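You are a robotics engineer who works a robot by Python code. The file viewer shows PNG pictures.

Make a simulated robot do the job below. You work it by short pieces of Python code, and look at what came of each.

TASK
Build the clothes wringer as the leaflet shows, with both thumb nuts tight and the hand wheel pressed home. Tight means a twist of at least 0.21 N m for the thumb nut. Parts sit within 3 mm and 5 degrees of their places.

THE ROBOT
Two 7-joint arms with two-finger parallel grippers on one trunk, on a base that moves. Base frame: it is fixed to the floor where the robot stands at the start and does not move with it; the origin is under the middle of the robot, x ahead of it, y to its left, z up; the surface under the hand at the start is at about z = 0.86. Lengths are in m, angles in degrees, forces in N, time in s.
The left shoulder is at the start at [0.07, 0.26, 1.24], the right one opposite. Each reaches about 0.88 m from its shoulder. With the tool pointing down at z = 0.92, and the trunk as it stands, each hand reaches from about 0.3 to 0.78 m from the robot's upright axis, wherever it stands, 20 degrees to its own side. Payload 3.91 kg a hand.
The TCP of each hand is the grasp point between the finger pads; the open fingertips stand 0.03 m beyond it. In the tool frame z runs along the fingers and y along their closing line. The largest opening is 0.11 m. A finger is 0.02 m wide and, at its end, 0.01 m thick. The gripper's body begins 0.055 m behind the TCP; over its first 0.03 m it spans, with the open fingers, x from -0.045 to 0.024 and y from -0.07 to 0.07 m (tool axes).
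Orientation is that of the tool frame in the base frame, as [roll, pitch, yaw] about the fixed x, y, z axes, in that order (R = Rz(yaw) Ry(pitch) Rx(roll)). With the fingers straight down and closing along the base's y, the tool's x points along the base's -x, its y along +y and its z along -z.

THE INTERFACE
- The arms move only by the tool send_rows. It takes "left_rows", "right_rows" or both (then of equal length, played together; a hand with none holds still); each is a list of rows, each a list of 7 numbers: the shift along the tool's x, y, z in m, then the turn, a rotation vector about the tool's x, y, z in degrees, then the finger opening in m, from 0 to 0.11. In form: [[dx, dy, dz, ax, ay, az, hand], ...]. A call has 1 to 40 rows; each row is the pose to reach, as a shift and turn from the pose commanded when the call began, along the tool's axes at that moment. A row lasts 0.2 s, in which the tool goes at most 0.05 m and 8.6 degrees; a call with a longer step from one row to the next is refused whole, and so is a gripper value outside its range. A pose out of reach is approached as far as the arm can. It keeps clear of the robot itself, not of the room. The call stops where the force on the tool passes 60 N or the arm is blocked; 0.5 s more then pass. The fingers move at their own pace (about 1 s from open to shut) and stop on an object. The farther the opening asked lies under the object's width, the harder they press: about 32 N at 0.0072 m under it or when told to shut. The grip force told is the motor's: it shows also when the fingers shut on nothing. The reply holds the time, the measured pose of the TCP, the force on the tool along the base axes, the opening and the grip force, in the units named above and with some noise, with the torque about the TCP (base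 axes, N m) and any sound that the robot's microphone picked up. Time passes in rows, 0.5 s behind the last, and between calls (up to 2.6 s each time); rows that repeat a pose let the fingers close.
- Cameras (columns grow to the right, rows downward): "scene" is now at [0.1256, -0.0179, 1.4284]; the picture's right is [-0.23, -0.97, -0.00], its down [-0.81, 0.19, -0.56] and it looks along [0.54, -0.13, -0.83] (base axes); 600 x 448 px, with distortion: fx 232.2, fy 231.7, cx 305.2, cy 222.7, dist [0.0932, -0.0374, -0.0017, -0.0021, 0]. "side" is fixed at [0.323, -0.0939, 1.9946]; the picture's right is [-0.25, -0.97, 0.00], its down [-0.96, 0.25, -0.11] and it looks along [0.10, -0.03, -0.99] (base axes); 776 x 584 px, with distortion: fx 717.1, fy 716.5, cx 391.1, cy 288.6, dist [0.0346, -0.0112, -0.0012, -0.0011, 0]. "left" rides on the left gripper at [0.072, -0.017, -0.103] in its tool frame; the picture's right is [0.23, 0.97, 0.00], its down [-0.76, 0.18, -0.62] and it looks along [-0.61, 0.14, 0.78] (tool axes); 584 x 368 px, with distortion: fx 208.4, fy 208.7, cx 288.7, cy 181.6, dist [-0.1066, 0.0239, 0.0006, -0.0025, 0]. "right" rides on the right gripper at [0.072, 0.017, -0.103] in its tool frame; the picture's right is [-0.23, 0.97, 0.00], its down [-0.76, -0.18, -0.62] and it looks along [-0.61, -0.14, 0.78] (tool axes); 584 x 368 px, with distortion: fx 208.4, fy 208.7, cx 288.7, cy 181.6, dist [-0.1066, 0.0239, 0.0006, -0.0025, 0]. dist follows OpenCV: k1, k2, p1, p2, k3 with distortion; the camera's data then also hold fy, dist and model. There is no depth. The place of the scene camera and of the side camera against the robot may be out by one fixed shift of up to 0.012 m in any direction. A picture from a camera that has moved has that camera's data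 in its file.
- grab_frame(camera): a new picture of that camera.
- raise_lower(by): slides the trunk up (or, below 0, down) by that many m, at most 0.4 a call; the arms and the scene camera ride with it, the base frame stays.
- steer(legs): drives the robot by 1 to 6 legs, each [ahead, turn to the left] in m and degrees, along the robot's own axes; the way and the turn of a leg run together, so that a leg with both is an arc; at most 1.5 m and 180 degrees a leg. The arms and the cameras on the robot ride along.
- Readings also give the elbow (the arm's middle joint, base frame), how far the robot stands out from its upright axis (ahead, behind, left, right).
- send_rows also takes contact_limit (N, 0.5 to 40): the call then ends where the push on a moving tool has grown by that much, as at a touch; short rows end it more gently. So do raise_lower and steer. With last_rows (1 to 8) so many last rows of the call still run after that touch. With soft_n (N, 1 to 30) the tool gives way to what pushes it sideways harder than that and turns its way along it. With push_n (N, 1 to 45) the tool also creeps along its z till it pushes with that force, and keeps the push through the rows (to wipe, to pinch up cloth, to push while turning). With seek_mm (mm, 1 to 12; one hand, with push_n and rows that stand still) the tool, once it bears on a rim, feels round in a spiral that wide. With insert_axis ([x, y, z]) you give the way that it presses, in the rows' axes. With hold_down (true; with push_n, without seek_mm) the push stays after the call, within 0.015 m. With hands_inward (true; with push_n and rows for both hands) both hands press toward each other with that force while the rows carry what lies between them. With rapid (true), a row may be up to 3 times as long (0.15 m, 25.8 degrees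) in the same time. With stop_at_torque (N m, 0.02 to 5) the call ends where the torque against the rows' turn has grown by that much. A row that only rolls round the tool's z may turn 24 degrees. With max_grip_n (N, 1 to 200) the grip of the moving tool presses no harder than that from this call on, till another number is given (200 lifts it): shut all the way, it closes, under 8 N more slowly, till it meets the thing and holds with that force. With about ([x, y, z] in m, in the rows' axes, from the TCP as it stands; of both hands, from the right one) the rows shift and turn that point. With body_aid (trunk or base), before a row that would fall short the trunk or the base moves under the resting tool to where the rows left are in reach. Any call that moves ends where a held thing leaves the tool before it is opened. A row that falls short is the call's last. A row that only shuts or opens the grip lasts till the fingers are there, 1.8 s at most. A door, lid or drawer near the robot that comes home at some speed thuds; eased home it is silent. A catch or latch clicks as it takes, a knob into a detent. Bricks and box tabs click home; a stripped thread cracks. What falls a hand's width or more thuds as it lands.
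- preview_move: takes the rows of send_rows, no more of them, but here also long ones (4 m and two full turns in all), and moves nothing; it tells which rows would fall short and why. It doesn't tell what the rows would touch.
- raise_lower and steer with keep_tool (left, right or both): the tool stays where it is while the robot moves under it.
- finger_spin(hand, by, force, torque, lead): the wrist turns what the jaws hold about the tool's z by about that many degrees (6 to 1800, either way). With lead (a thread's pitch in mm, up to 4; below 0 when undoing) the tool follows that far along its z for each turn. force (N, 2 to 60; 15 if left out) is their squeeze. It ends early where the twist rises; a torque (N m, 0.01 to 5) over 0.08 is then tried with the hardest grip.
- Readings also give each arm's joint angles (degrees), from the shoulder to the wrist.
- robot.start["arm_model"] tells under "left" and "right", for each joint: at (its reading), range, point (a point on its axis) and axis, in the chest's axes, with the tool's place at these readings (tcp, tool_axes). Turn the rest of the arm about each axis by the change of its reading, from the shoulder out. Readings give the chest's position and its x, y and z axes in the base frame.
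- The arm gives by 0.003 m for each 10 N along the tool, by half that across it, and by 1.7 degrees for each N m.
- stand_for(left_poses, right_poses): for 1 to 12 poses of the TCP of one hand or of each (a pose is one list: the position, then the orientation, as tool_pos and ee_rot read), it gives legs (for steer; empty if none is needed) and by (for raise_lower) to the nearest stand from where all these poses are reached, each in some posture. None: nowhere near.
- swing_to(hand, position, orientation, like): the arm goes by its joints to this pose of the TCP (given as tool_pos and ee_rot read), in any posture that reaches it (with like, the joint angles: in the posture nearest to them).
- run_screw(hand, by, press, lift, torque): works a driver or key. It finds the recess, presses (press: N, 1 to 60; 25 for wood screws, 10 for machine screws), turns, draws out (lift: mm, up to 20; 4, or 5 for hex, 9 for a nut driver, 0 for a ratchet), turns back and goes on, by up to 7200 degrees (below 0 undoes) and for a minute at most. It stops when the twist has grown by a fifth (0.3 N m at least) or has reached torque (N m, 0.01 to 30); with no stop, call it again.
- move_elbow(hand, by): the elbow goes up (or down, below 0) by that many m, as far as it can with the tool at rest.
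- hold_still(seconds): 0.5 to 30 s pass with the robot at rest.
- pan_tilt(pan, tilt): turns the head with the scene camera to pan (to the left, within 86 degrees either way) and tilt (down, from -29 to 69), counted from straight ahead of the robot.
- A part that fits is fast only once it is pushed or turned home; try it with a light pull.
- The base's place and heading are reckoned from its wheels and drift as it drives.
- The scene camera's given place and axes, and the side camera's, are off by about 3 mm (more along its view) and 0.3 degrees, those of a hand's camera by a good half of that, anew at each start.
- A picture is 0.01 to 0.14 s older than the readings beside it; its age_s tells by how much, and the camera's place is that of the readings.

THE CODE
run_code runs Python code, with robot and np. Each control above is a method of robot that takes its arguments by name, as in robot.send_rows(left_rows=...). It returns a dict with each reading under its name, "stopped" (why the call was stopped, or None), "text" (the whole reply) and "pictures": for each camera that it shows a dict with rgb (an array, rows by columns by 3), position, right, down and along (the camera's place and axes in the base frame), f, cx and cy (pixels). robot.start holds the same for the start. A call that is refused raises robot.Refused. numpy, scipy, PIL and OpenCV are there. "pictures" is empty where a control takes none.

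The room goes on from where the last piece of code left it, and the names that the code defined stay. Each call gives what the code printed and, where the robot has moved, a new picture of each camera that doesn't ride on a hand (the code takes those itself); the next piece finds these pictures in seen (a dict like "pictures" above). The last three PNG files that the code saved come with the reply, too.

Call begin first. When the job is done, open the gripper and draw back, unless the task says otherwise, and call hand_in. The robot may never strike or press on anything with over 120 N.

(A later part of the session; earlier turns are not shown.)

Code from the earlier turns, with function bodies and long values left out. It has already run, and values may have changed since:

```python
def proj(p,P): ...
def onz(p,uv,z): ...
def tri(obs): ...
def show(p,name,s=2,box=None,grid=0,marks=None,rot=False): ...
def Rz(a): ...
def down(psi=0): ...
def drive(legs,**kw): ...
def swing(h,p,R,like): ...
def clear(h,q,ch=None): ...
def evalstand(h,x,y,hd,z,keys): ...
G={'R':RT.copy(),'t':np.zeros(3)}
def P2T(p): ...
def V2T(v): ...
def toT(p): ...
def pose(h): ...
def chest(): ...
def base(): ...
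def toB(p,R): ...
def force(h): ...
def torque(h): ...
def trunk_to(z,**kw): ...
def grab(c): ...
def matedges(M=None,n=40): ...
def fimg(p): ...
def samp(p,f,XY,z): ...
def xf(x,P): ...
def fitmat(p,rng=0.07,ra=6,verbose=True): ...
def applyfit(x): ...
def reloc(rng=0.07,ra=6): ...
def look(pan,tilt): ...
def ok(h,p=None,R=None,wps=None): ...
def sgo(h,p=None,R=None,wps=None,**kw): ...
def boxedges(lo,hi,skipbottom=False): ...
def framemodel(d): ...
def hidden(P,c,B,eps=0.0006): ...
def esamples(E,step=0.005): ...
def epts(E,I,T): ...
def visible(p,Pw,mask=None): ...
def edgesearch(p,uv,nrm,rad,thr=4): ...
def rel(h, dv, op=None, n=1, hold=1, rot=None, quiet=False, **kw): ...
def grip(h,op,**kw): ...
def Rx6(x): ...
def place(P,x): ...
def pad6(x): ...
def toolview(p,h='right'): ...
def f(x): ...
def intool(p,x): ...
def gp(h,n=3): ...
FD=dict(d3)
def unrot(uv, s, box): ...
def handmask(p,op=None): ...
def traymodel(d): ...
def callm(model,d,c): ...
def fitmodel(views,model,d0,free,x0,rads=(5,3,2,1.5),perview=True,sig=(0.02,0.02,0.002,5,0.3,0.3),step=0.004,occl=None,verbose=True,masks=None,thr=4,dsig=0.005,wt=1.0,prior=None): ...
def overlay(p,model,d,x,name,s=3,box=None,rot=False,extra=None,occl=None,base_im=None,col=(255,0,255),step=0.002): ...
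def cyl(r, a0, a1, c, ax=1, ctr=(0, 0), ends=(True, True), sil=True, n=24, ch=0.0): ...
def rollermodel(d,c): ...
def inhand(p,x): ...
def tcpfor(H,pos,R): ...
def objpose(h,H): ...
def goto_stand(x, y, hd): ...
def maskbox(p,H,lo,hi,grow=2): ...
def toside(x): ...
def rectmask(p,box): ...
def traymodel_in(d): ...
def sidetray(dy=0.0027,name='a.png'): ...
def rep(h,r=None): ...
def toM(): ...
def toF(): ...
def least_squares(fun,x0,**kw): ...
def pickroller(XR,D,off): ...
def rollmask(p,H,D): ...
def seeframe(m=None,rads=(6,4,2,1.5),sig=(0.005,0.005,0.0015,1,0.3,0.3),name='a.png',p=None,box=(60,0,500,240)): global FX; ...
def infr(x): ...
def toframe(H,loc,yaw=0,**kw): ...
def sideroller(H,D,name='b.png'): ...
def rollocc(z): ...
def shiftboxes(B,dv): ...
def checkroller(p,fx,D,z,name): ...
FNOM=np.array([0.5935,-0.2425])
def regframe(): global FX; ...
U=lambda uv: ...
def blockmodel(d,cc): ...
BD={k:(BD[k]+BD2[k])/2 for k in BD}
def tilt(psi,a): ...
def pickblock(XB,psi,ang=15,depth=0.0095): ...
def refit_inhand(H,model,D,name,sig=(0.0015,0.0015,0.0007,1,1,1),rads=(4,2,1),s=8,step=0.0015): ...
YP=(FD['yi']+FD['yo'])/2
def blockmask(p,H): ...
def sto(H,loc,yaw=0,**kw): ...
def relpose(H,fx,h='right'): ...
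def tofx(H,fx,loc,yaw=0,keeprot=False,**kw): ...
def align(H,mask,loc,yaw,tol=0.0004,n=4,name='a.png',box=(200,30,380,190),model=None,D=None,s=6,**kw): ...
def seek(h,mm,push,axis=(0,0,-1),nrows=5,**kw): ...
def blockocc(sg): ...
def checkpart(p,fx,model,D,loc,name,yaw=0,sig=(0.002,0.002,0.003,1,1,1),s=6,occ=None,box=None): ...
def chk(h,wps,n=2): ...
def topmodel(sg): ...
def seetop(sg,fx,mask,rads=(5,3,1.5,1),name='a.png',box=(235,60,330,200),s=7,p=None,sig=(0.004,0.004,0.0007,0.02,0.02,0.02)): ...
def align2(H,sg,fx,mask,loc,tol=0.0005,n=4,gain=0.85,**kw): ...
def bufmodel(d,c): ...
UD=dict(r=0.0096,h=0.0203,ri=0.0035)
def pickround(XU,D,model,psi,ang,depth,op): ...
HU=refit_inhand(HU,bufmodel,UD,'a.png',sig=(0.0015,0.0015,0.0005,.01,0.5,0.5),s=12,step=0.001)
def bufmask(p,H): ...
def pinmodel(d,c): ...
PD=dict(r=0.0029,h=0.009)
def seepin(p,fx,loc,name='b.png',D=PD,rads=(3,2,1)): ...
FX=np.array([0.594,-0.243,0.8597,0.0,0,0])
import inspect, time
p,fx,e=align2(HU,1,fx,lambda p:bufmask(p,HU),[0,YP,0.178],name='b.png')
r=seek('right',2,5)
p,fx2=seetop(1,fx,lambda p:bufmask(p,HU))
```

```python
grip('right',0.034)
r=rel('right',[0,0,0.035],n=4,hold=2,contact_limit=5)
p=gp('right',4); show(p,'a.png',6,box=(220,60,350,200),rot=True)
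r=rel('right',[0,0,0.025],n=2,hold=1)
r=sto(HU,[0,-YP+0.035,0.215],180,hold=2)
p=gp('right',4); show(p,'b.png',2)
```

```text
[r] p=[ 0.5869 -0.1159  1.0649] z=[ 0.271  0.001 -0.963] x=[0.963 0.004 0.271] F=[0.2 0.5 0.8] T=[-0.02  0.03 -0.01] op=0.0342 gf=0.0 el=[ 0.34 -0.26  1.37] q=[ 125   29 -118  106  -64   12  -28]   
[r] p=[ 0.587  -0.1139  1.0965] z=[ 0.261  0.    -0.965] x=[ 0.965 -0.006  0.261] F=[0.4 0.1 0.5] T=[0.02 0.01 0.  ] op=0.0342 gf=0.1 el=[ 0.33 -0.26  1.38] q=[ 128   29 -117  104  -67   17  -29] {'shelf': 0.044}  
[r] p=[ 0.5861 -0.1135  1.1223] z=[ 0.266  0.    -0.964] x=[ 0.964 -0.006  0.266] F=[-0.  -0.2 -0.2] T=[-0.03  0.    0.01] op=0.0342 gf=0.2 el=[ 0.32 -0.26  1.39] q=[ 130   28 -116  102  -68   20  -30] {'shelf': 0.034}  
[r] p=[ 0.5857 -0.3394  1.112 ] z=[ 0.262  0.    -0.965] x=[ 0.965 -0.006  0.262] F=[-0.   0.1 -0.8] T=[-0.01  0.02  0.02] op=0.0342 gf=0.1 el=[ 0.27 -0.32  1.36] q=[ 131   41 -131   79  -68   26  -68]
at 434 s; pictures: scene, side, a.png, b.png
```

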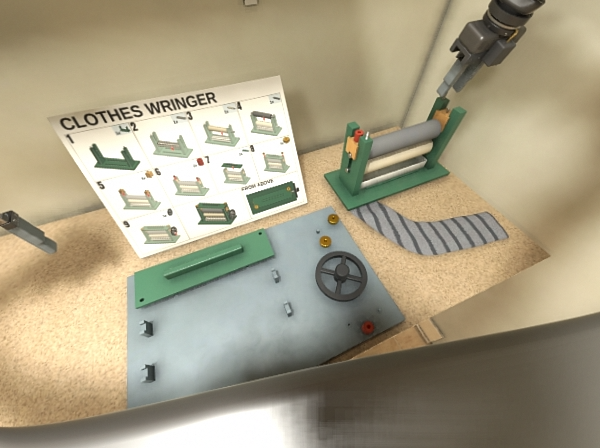

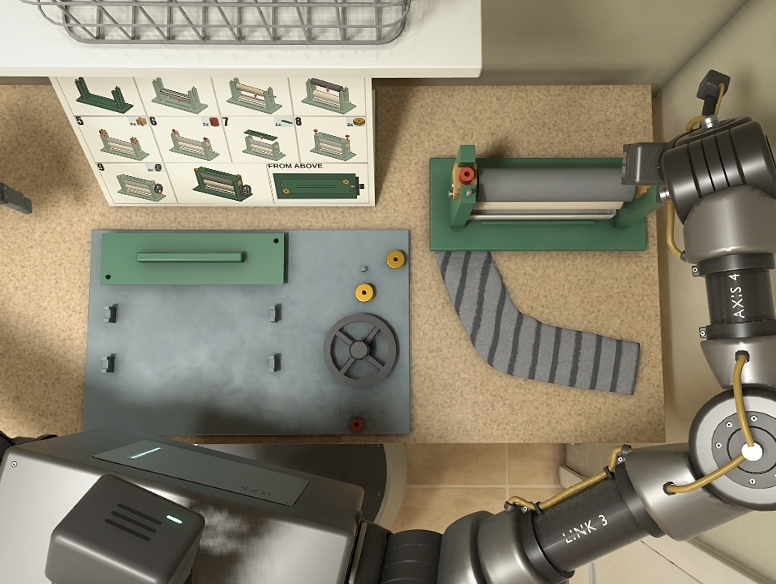

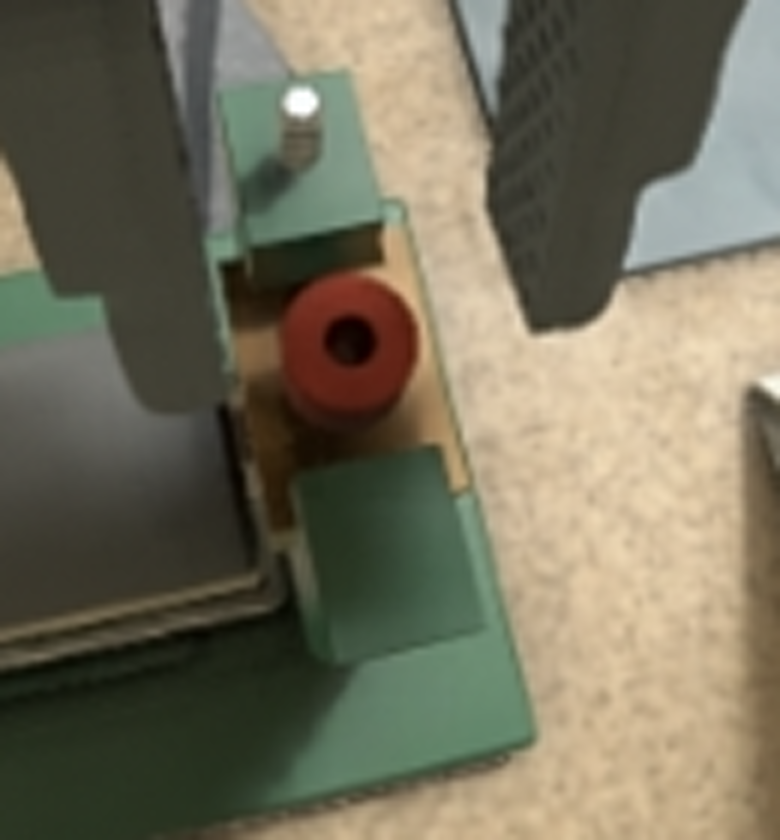

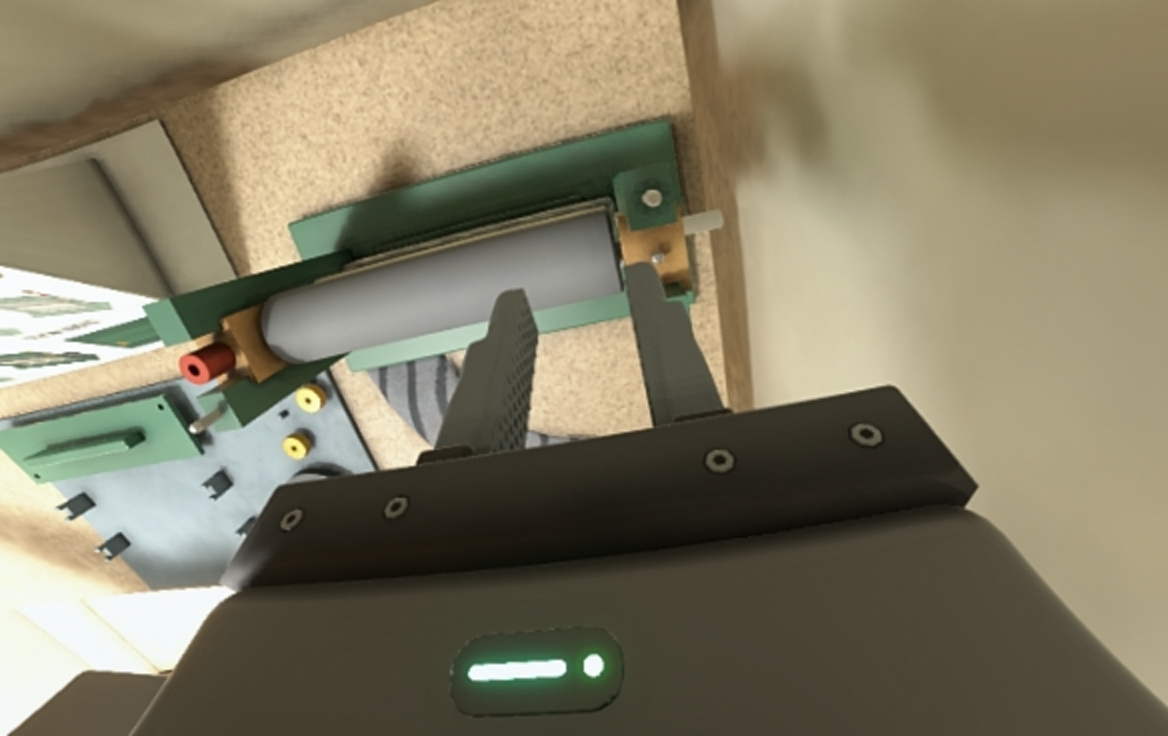

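```python
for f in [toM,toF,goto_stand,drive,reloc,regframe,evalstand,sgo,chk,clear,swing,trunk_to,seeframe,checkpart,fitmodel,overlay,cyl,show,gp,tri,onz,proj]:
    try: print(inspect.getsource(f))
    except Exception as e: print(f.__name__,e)
print(base())
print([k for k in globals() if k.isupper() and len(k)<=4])
```

```text
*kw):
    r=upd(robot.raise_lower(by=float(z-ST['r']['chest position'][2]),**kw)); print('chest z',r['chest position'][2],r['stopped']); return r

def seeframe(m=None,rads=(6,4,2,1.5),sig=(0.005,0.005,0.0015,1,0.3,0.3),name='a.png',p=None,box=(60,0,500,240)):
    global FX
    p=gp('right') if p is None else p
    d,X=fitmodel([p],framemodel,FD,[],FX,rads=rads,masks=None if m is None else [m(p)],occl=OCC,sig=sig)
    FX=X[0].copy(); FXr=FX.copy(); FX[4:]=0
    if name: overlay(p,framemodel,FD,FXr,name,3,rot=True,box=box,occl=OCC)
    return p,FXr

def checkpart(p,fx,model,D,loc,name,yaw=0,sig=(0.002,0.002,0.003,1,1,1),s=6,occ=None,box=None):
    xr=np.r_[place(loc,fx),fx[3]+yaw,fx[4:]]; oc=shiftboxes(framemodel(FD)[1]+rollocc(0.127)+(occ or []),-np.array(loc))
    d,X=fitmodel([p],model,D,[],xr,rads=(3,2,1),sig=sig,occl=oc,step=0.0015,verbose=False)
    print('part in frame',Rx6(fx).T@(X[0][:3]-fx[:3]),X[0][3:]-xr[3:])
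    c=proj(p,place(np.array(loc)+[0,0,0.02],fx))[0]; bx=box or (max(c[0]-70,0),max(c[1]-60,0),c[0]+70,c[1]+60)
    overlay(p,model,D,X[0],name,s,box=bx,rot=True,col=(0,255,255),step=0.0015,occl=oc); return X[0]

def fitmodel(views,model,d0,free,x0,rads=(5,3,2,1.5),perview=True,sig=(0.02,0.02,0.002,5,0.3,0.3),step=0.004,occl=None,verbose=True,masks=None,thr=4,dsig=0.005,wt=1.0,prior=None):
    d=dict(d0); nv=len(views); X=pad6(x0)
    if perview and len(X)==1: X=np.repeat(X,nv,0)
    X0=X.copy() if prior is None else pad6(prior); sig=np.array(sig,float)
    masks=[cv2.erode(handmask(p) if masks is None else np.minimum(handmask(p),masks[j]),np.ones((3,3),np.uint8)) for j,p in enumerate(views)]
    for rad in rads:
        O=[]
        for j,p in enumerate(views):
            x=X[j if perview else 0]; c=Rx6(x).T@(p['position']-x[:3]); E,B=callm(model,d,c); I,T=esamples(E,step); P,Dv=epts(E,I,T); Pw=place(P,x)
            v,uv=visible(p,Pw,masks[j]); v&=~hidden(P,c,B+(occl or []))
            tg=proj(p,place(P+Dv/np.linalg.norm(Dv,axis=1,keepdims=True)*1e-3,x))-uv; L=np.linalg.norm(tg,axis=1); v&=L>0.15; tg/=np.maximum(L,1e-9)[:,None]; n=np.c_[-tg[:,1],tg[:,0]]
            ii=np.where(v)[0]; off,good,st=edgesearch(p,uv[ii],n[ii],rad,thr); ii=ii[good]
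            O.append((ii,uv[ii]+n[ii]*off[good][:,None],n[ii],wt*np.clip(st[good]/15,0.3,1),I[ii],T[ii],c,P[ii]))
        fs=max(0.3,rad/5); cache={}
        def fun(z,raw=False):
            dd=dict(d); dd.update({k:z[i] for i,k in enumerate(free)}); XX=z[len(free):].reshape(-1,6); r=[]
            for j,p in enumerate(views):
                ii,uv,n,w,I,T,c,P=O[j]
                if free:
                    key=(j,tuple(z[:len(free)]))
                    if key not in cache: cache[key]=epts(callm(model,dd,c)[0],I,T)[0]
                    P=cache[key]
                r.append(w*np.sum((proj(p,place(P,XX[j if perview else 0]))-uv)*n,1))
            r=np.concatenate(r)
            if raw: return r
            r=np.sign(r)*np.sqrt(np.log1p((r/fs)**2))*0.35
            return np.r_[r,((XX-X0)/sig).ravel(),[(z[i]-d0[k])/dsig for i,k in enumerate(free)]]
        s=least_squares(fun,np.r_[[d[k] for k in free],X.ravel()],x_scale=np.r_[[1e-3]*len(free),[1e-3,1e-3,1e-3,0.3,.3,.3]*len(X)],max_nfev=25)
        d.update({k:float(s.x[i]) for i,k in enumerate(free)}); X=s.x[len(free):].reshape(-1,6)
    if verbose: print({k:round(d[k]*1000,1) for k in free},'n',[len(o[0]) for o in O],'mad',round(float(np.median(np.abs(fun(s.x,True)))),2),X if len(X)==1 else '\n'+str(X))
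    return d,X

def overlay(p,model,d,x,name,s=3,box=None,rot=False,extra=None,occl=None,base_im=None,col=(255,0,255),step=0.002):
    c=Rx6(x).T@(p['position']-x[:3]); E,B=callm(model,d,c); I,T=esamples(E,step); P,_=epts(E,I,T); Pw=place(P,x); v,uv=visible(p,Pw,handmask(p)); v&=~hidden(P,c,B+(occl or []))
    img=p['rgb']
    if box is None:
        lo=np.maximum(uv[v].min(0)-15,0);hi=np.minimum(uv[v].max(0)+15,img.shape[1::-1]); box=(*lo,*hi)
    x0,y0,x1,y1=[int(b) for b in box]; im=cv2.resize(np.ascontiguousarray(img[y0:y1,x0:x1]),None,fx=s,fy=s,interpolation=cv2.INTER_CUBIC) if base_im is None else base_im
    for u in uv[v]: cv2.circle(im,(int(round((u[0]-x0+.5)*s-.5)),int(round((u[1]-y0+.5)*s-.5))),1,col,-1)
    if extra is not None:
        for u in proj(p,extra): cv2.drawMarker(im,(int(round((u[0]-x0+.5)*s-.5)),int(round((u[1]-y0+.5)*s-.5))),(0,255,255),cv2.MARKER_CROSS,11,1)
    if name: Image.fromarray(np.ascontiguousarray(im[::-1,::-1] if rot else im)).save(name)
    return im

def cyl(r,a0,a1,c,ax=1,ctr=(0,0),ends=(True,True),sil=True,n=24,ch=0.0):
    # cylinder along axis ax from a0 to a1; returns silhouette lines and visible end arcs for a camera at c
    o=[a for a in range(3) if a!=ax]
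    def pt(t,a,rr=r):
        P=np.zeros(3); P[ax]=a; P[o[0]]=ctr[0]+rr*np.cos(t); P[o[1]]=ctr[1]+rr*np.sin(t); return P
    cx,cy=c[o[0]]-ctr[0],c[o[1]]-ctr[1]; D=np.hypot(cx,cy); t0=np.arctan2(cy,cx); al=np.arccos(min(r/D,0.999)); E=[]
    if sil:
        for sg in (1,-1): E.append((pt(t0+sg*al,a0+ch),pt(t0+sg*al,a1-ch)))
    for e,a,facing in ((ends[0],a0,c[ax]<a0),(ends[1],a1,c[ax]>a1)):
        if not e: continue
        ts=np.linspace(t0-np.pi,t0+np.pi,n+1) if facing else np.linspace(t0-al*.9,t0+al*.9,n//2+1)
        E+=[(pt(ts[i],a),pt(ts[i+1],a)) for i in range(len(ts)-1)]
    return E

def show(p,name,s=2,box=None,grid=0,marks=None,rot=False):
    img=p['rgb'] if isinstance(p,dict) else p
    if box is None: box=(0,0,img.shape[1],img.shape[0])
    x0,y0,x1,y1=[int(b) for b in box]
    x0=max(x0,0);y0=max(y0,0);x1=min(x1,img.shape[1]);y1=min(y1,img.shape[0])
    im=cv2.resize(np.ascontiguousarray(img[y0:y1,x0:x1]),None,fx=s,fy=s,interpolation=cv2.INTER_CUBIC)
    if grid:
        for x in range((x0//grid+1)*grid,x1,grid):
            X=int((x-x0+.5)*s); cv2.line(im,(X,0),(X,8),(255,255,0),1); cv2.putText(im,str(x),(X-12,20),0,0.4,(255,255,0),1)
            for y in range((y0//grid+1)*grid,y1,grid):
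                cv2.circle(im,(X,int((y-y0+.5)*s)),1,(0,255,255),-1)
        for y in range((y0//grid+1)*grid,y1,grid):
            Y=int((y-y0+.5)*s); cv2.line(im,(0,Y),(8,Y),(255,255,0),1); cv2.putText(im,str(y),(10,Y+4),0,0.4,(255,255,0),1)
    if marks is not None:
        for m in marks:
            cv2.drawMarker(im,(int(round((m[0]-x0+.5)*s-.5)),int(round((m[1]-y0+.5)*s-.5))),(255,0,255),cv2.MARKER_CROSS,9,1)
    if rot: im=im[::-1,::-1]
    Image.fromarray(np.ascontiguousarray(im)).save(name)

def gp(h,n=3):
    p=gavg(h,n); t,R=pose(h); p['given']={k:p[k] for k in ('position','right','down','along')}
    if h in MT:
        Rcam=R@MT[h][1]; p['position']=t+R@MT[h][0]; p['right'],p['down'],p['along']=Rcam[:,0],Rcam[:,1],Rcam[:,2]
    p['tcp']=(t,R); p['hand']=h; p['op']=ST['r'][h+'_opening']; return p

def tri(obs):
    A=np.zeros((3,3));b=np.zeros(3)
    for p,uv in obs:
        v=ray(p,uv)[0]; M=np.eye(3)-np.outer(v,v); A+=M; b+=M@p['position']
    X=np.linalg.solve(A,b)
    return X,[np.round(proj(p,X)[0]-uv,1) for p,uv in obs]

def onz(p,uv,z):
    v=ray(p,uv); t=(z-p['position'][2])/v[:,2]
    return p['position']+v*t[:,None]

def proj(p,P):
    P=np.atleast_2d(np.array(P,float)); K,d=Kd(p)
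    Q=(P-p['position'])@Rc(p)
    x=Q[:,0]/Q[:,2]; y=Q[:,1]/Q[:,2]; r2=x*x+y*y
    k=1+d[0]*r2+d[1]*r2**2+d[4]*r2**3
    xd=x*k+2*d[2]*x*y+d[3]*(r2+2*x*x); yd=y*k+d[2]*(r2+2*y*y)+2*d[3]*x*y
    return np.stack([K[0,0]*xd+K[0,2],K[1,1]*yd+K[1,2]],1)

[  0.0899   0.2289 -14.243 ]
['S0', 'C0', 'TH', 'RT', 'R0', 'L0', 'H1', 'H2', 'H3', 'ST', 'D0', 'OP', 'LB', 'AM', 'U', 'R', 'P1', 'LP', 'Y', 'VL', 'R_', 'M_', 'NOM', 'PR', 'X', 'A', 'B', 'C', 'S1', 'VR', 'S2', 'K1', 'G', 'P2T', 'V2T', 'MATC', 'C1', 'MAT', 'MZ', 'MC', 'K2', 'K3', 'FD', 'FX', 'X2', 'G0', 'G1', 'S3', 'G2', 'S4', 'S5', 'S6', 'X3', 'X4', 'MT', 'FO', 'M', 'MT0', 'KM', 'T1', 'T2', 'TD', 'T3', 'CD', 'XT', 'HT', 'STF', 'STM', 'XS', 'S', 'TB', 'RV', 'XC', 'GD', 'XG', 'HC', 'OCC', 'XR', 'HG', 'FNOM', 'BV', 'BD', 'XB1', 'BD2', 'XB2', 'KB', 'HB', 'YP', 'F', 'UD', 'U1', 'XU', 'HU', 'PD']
at 434 s; pictures: none, as the robot has not moved
```

```python
r=sgo('right',wps=[([0.50,-0.25,1.125],tilt(170,10)),([0.45,-0.04,1.06],down(90))])
B2=np.array([0.249,0.042,0.868])
for st in [(-0.08,0.27,-14),(-0.11,0.279,-14),(-0.14,0.286,-14)]:
    ks={}
    for psi in (90,120):
        R=tilt(psi,15); ks['pick%d'%psi]=(B2+[0,0,0.009]-0.03*R[:,2],R); ks['up%d'%psi]=(B2+[0,0,0.09]-0.03*R[:,2],R)
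    evalstand('right',*st,1.18,ks)
print(tilt(90,15))
```

```text
[r] p=[ 0.4488 -0.0402  1.0611] z=[ 0.002  0.    -1.   ] x=[ 0.004 -1.     0.   ] F=[ 0.5 -0.5 -0.5] T=[ 0.02 -0.01  0.02] op=0.0342 gf=0.0 el=[ 0.33 -0.25  1.39] q=[ 128   26 -111  128  -66   25   86]   
stand right -0.08 0.27 -14 1.18
   pick90 [ 112.    1. -122.  130.  -66.    3.  108.] m 14 el [ 0.28 -0.06  1.31] wall 0.348 0.318 shelf 0.245 0.244
   up90 [ 127.    3. -120.  133.  -61.   16.  107.] m 11 el [ 0.23 -0.07  1.4 ] wall 0.347 0.308 shelf 0.272 0.256
   pick120 [ 114.   -1. -124.  136.  -64.   -7.   85.] m 8 el [ 0.27 -0.06  1.32] wall 0.358 0.322 shelf 0.244 0.244
   up120 [ 126.    4. -116.  139.  -64.    7.   84.] m 5 el [ 0.23 -0.07  1.39] wall 0.338 0.306 shelf 0.272 0.257
stand right -0.11 0.279 -14 1.18
   pick90 [ 112.    3. -123.  124.  -67.    5.  101.] m 17 el [ 0.24 -0.07  1.31] wall 0.344 0.315 shelf 0.276 0.274
   up90 [ 126.    4. -121.  127.  -63.   17.  100.] m 17 el [ 0.2  -0.07  1.39] wall 0.345 0.309 shelf 0.3 0.288
   pick120 [ 114.    2. -125.  131.  -64.   -5.   77.] m 13 el [ 0.24 -0.07  1.32] wall 0.346 0.31 shelf 0.276 0.275
   up120 [ 125.    6. -118.  133.  -65.    7.   76.] m 11 el [ 0.2  -0.08  1.38] wall 0.332 0.302 shelf 0.302 0.291
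stand right -0.14 0.286 -14 1.18
   pick90 [ 111.    4. -123.  118.  -68.    6.   94.] m 16 el [ 0.21 -0.07  1.3 ] wall 0.344 0.317 shelf 0.306 0.304
   up90 [ 125.    5. -123.  120.  -64.   18.   93.] m 20 el [ 0.18 -0.06  1.38] wall 0.348 0.314 shelf 0.327 0.317
   pick120 [ 113.    4. -126.  125.  -64.   -3.   70.] m 19 el [ 0.21 -0.07  1.31] wall 0.341 0.305 shelf 0.307 0.306
   up120 [ 124.    7. -120.  127.  -65.    8.   69.] m 17 el [ 0.17 -0.08  1.38] wall 0.33 0.301 shelf 0.331 0.322
[[-0.     -1.     -0.    ]
 [-0.9659  0.     -0.2588]
 [ 0.2588  0.     -0.9659]]
at 438 s; pictures: scene, side
```

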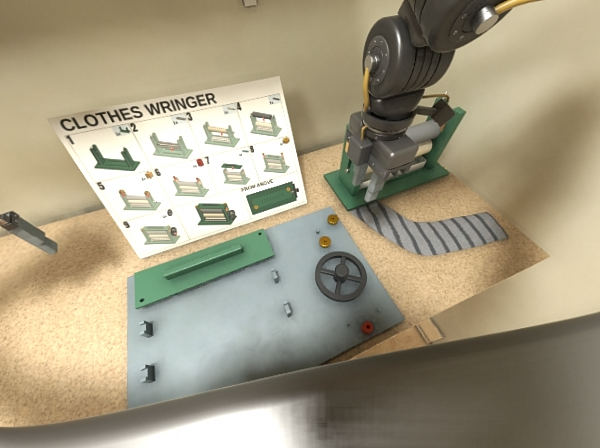

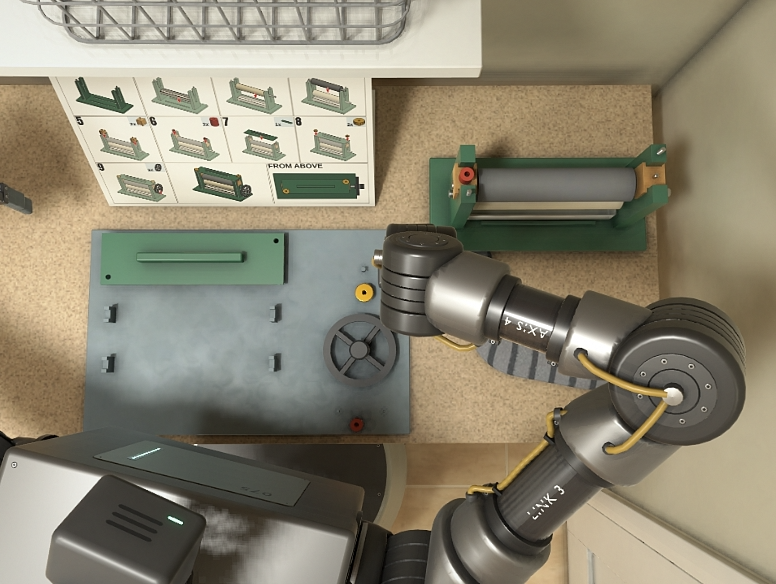

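```python
drive([[-0.21,0]]); reloc(0.028,3)
R=tilt(90,15); r=sgo('right',B2+[0,0,0.075]-0.03*R[:,2],R,op=0.034,hold=2,contact_limit=8)
v=gp('right',3)
show(v,'a.png',2,marks=proj(v,B2+[0,0,0.02]))
```

```text
base [ -0.1149   0.2779 -14.143 ] out [0.473, 0.284, 0.665, 0.472] None
[l] p=[0.3522 0.5943 1.0388] z=[-0.002  0.003 -1.   ] x=[ 0.995  0.104 -0.002] F=[-0.5  0.1 -0.8] T=[-0.    0.01 -0.01] op=0.11 gf=0.0 el=[0.22 0.8  1.33] q=[ 146   62 -136  132  -80   21   -9]   
[r] p=[0.2464 0.0071 1.0608] z=[ 0.002  0.    -1.   ] x=[ 0.004 -1.     0.   ] F=[ 0.7 -1.  -0.5] T=[-0.01  0.02  0.02] op=0.0342 gf=0.1 el=[ 0.13 -0.2   1.39] q=[ 129   26 -111  128  -66   25   86]   
mat fit [ 7.5 -8.2] -0.05 n [39, 16, 34, 40] res [0.3, 0.9, 0.9, 0.8]
base now [ -0.12     0.2797 -14.0964]
[r] p=[0.2471 0.0509 0.9727] z=[ 0.001 -0.262 -0.965] x=[ 0.003 -0.965  0.262] F=[-0.3  0.7 -0.2] T=[ 0.   -0.01 -0.02] op=0.0342 gf=0.1 el=[ 0.21 -0.08  1.35] q=[ 119    6 -116  125  -70   14   98]
at 444 s; pictures: scene, side, a.png
```

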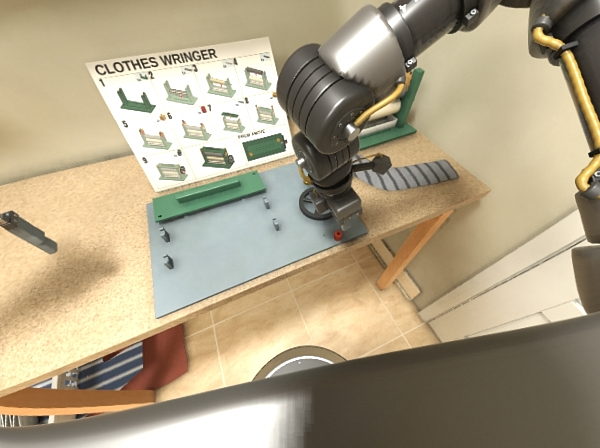

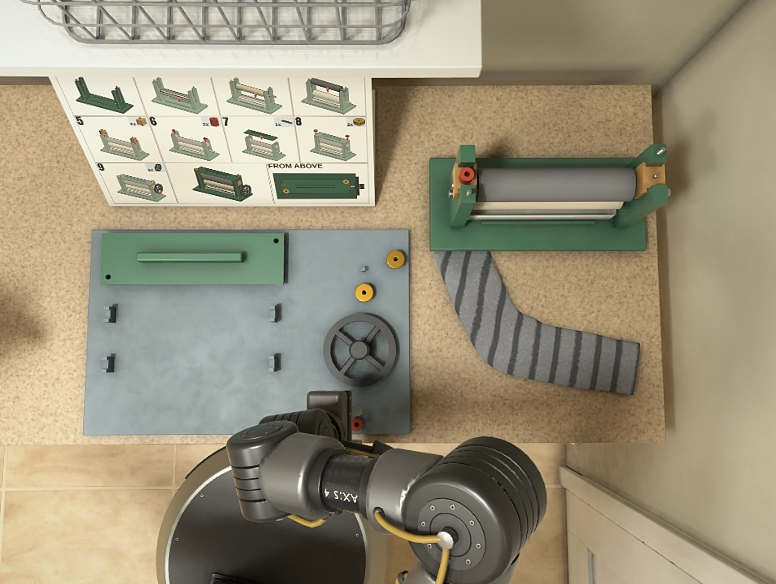

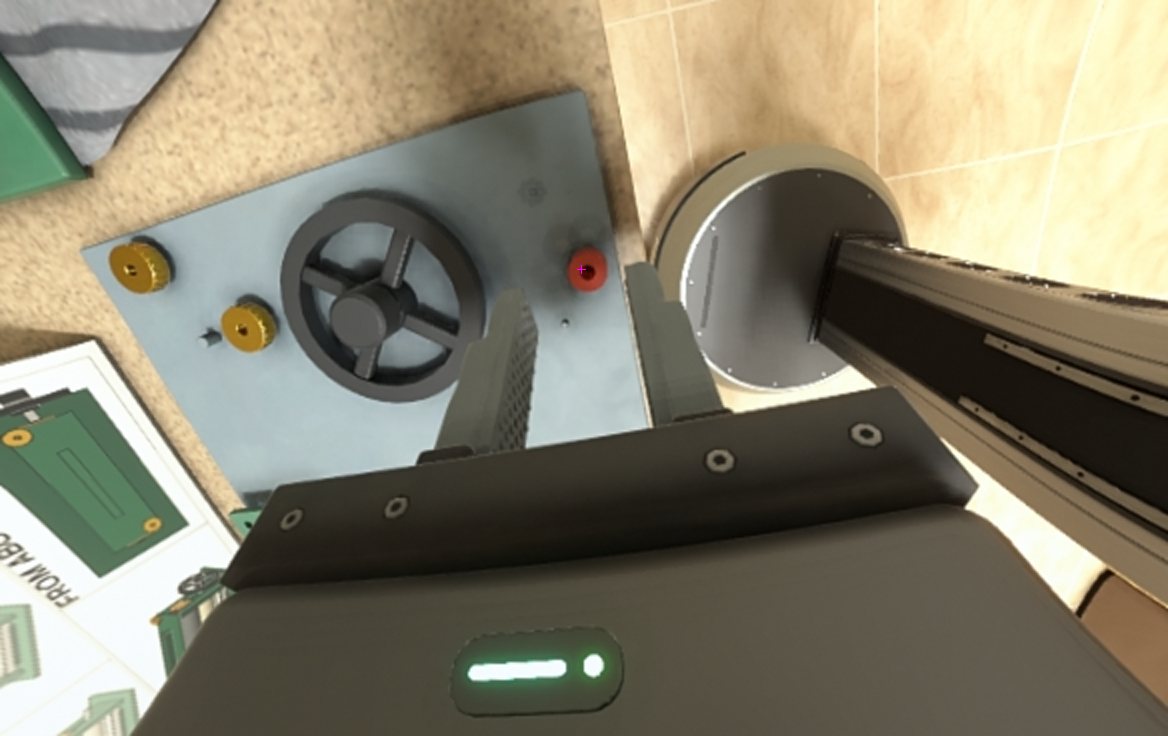

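```python
WV=[v]
d,X=fitmodel([v],bufmodel,UD,[],np.r_[B2,0,0,0],rads=(5,3,2,1),sig=(0.004,0.004,0.0005,.01,.01,.01),step=0.001); XU2=X[0].copy()
overlay(v,bufmodel,UD,XU2,'a.png',8,rot=True,step=0.0015)
HU2=pickround(XU2,UD,bufmodel,90,15,0.011,0.034); print(HU2)
HU2=refit_inhand(HU2,bufmodel,UD,'b.png'); print(HU2)
WV.append(gp('right',3))
```

```text
{} n [112] mad 0.14 [[ 0.2463  0.044   0.8679 -0.      0.0001 -0.    ]]
[r] p=[0.2463 0.0507 0.9273] z=[-0.002 -0.255 -0.967] x=[-0.002 -0.967  0.255] F=[0.4 0.1 0.7] T=[ 0.03 -0.01 -0.02] op=0.0342 gf=0.1 el=[ 0.23 -0.08  1.32] q=[ 113    4 -119  124  -70    8  100]   
{} n [126] mad 0.22 [[ 0.2466  0.0427  0.8676  0.      0.0002 -0.0001]]
[r] p=[0.2465 0.0517 0.9063] z=[-0.002 -0.255 -0.967] x=[-0.002 -0.967  0.255] F=[-0.4 -0.5  0. ] T=[ 0.05  0.   -0.02] op=0.0342 gf=0.1 el=[ 0.24 -0.07  1.3 ] q=[ 110    3 -121  122  -70    5   99]   
[r] p=[0.2466 0.0514 0.9057] z=[-0.002 -0.257 -0.966] x=[-0.002 -0.966  0.257] F=[ 0.4 -0.1 -0.4] T=[-0.02 -0.01  0.03] op=0.0173 gf=31.8 el=[ 0.24 -0.07  1.29] q=[ 110    3 -121  123  -70    5   99]   
[r] p=[0.2461 0.051  0.9459] z=[-0.002 -0.257 -0.966] x=[-0.002 -0.966  0.257] F=[-0.4 -0.9 -0.6] T=[0.02 0.01 0.01] op=0.0173 gf=32.1 el=[ 0.22 -0.08  1.33] q=[ 115    5 -118  124  -70   10   99]   
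(array([-0.0014,  0.    ,  0.039 ]), array([[-0.9664,  0.0016,  0.2571],
       [ 0.0021,  1.    ,  0.0017],
       [-0.2571,  0.0022, -0.9664]]))
{} n [45] mad 0.2 [[ 0.246   0.0434  0.9078 90.0037  0.0634  0.2195]]
in hand [-0.0024  0.      0.0387] change [-0.      0.0011  0.      0.0037  0.0634  0.2195]
(array([-0.0024,  0.    ,  0.0387]), array([[-0.9674,  0.002 ,  0.2534],
       [ 0.0022,  1.    ,  0.0006],
       [-0.2534,  0.0011, -0.9674]]))
at 451 s; pictures: scene, side, a.png, b.png
```

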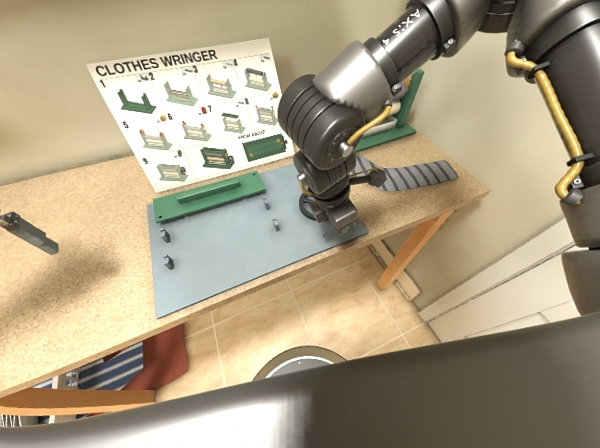

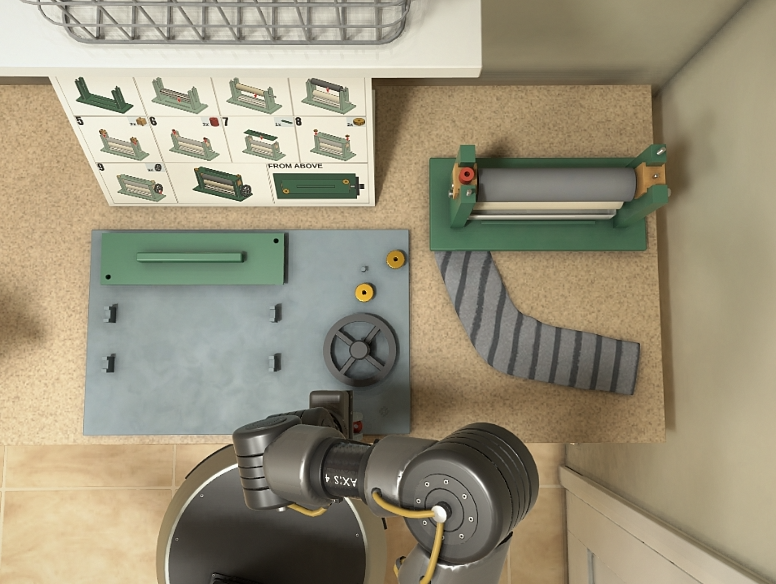

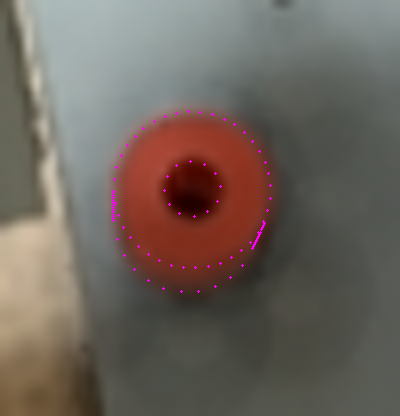

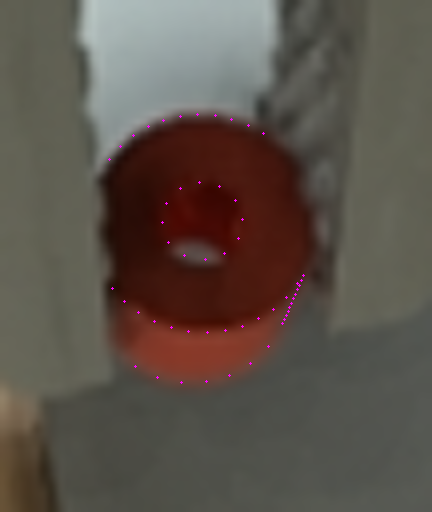

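```python
r=sgo('right',[0.25,0.01,1.06],down(90))
drive([[0.212,0]]); reloc(0.028,3)
p_,R_=tcpfor(HU2,place([0,0,0.23],FX),Rz(180))
r=sgo('right',wps=[([0.47,-0.15,1.125],tilt(150,8)),(p_,R_)],hold=2)
p,fx=seeframe(lambda p:bufmask(p,HU2),rads=(10,7,4,2,1.5),sig=(0.01,0.01,0.0015,1,0.3,0.3))
```

```text
[r] p=[0.2509 0.0114 1.0592] z=[ 0.003 -0.005 -1.   ] x=[ 0.    -1.     0.005] F=[-0.3  0.5 -0.3] T=[-0.01  0.01  0.02] op=0.0173 gf=31.8 el=[ 0.13 -0.19  1.39] q=[ 128   25 -111  126  -67   25   85]   
base [  0.0829   0.2305 -14.0964] out [0.484, 0.284, 0.665, 0.466] None
[l] p=[0.5468 0.5486 1.0378] z=[-0.002  0.003 -1.   ] x=[ 0.994  0.112 -0.002] F=[ 0.7  0.2 -1. ] T=[0.01 0.07 0.  ] op=0.11 gf=0.1 el=[0.42 0.75 1.33] q=[ 146   62 -136  132  -80   21   -9]   
[r] p=[ 0.4555 -0.0364  1.0588] z=[ 0.    -0.005 -1.   ] x=[ 0.004 -1.     0.005] F=[ 0.7 -0.7  0.1] T=[0.01 0.02 0.  ] op=0.0173 gf=32.1 el=[ 0.34 -0.24  1.39] q=[ 128   25 -111  126  -67   25   85]   
mat fit [ 5.5 -2.9] -0.75 n [1, 39, 36, 31] res [3.5, 0.1, 1.0, 1.4]
base now [  0.0797   0.2234 -13.3514]
[r] p=[ 0.5858 -0.2425  1.1284] z=[ 0.257 -0.008 -0.966] x=[ 0.966 -0.003  0.257] F=[ 0.5  0.  -0.5] T=[ 0.   -0.01  0.01] op=0.0173 gf=32.2 el=[ 0.28 -0.3   1.39] q=[ 134   36 -129   91  -67   25  -50]   
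{} n [455] mad 0.23 [[ 0.593  -0.2395  0.8578  0.7581 -0.0121  0.1938]]
at 458 s; pictures: scene, side, a.png
```

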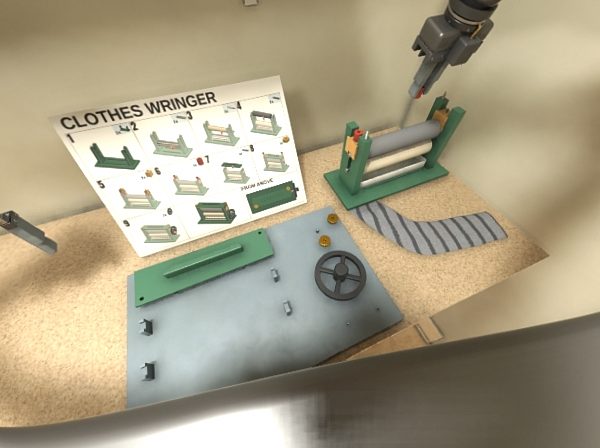

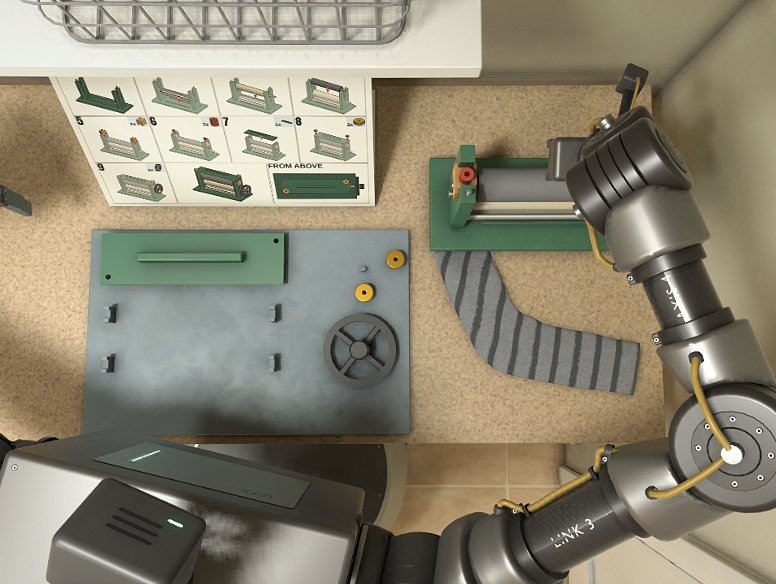

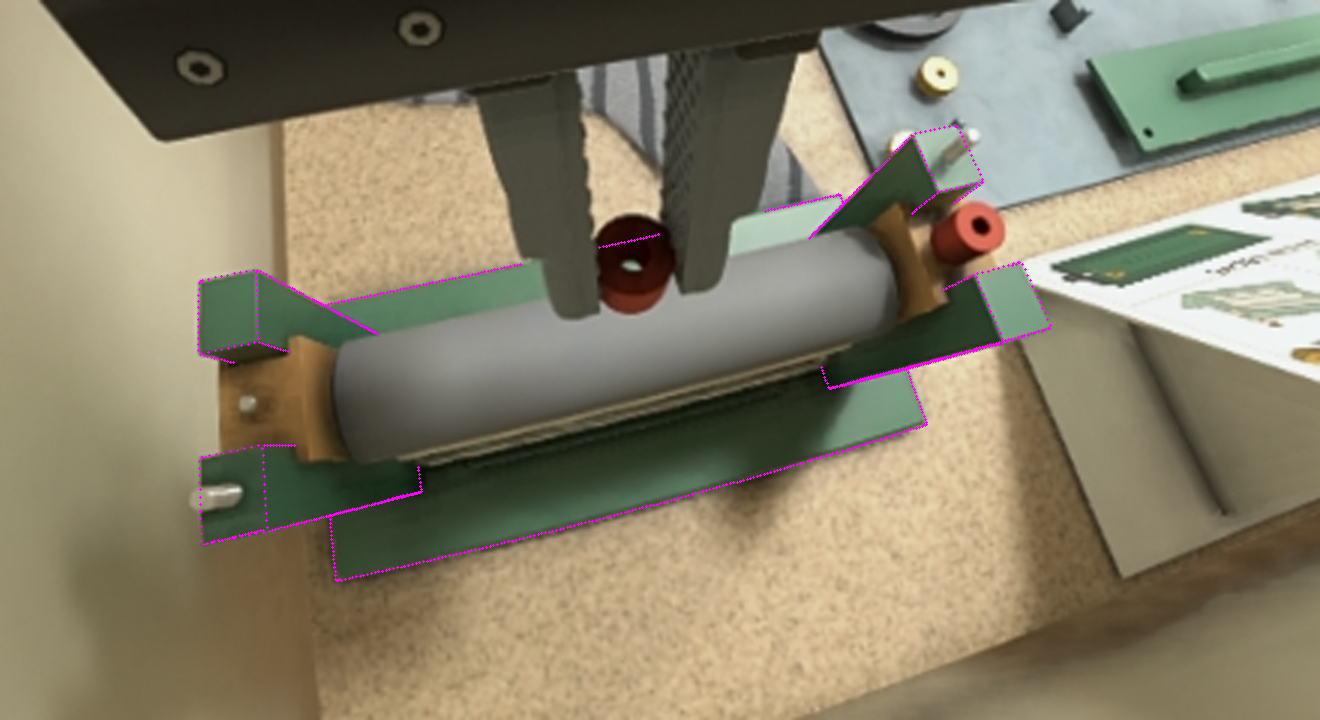

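```python
def regto(x,xn):
    # change the table frame so that the measured planar pose x=(X,Y,yaw) becomes xn
    Rm=Rz(xn[2]-x[2]); a=np.r_[x[0],x[1],0]; b=np.r_[xn[0],xn[1],0]
    G['R']=(Rm@G['R'].T).T; G['t']=Rm@(G['t']-a)+b
def regframe2(xn=None):
    global FX
    xn=np.r_[FNOM,0] if xn is None else xn
    regto(FX[[0,1,3]],xn); FX=np.r_[xn[0],xn[1],FX[2],xn[2],0,0]; print('base',base())
regframe2()
r=sto(HU2,[0,-YP+0.03,0.215],180,hold=1)
r=tofx(HU2,FX,[0,-YP,0.195],180,contact_limit=4,hold=2)
p,fx,e=align2(HU2,-1,FX.copy(),lambda p:bufmask(p,HU2),[0,-YP,0.195])
print(fx)
r=tofx(HU2,fx,[0,-YP,0.178],180,contact_limit=4,hold=2)
p,fx,e=align2(HU2,-1,fx,lambda p:bufmask(p,HU2),[0,-YP,0.178],name='b.png')
print(fx)
```

```text
base [  0.0861   0.2273 -14.1094]
[r] p=[ 0.5853 -0.3442  1.1105] z=[ 0.247  0.002 -0.969] x=[ 0.969 -0.     0.247] F=[-0.6 -0.5 -0.1] T=[ 0.02 -0.04 -0.02] op=0.0173 gf=31.6 el=[ 0.27 -0.32  1.37] q=[ 131   40 -134   77  -67   28  -69]   
[r] p=[ 0.5874 -0.3707  1.0923] z=[ 0.257 -0.001 -0.966] x=[0.966 0.002 0.257] F=[ 0.3  0.4 -0.1] T=[ 0.   -0.01  0.02] op=0.0173 gf=32.1 el=[ 0.28 -0.34  1.34] q=[ 127   42 -130   72  -69   26  -75] {'wall': 0.032}  
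  err mm [ 2.46 -0.53  1.01] ang [-179.81    0.06    0.22]
  err mm [ 0.23  1.   -0.94] ang [-179.81    0.06    0.32]
  err mm [-1.    0.74 -1.27] ang [-179.81    0.06    0.22]
  err mm [ 0.43  0.55 -0.95] ang [-179.81    0.06    0.22]
[ 0.5943 -0.2436  0.8594  0.0014 -0.0027 -0.0003]
[r] p=[ 0.585  -0.3707  1.0754] z=[ 0.257  0.001 -0.966] x=[ 0.966 -0.004  0.257] F=[-0.4 -0.2  0.3] T=[ 0.   -0.04  0.03] op=0.0173 gf=32.0 el=[ 0.28 -0.34  1.33] q=[ 125   44 -130   74  -68   24  -73] {'wall': 0.032}  
  err mm [-0.73  1.1  -0.49] ang [179.94  -0.13   0.22]
  err mm [-0.15 -0.48  0.42] ang [179.94  -0.13   0.22]
[ 0.5927 -0.2428  0.8604  0.0025 -0.0044 -0.0006]
at 465 s; pictures: scene, side, a.png, b.png
```

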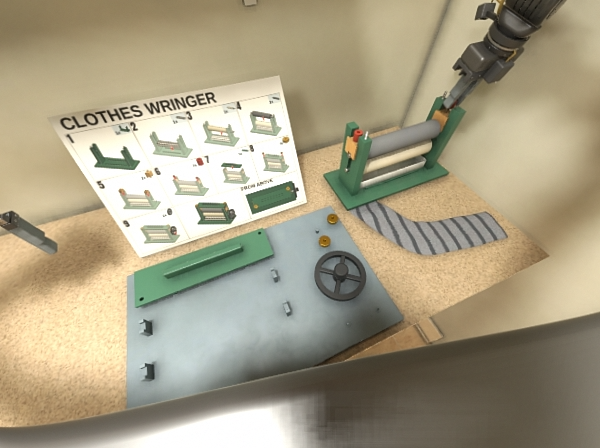

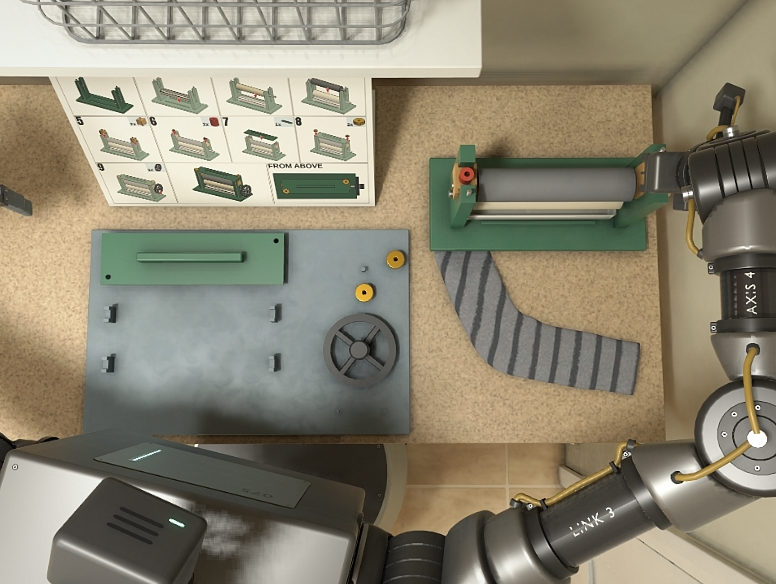

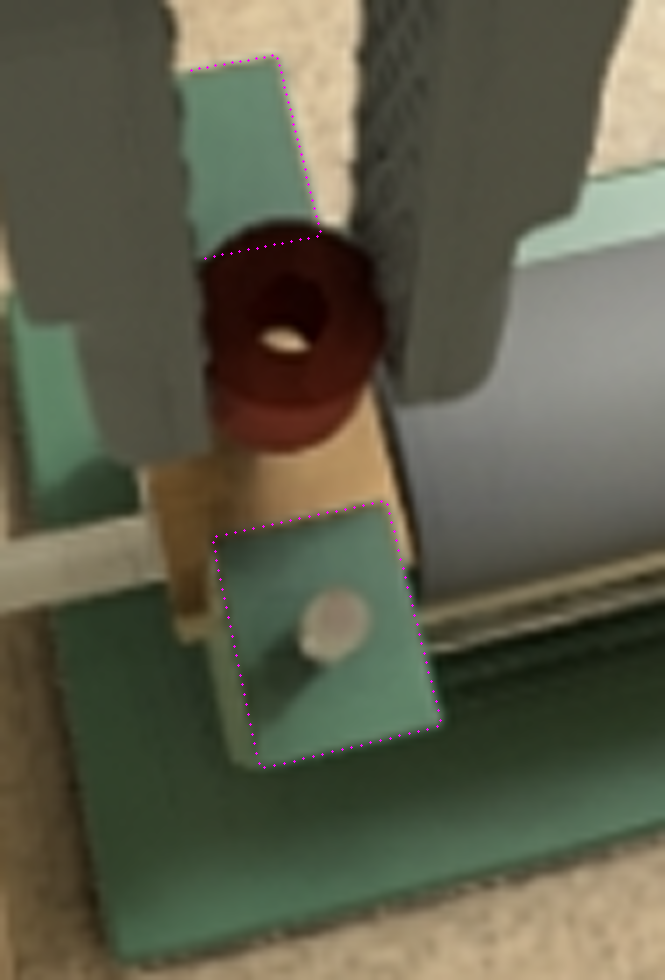

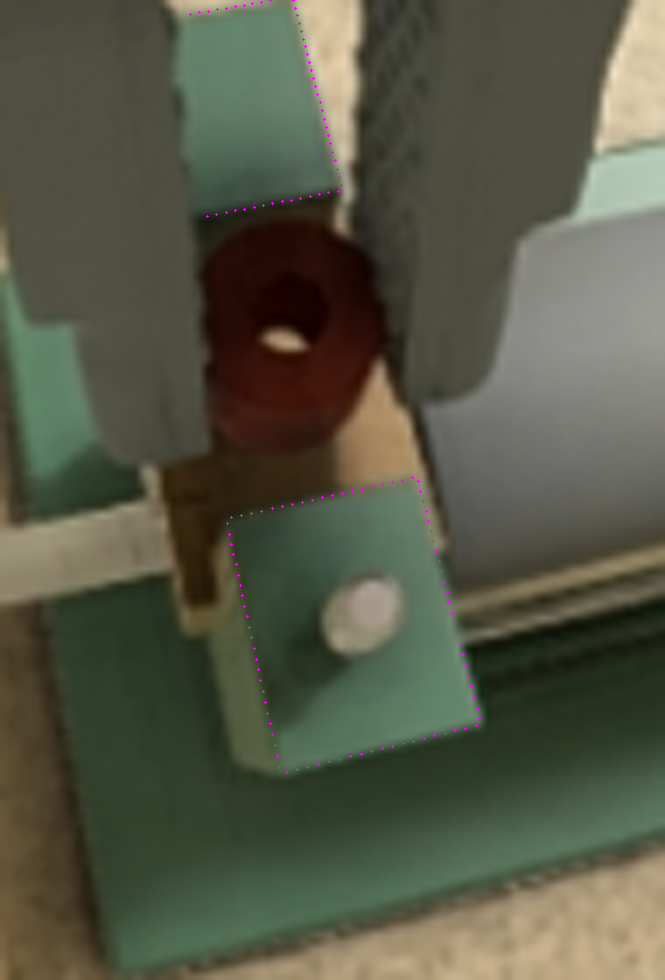

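```python
r=seek('right',2,5)
p,fx2=seetop(-1,fx,lambda p:bufmask(p,HU2)); print(relpose(HU2,fx2), relpose(HU2,fx))
```

```text
[r] p=[ 0.5827 -0.3711  1.0624] z=[ 0.259 -0.003 -0.966] x=[ 0.966 -0.012  0.259] F=[ 0.7 -3.3  6.7] T=[-0.18 -0.12 -0.04] op=0.0172 gf=31.8 el=[ 0.27 -0.35  1.32] q=[ 123   45 -127   75  -69   21  -74] {'wall': 0.032}  the right tool went since the first touch: [-0.0012, 0.0005, -0.0001]
[ -0.0014  -0.1297   0.1639 179.4148  -0.0375   0.3188] [ -0.0023  -0.1285   0.1639 179.4139  -0.0374   0.3191]
at 484 s; pictures: scene, side, a.png
```

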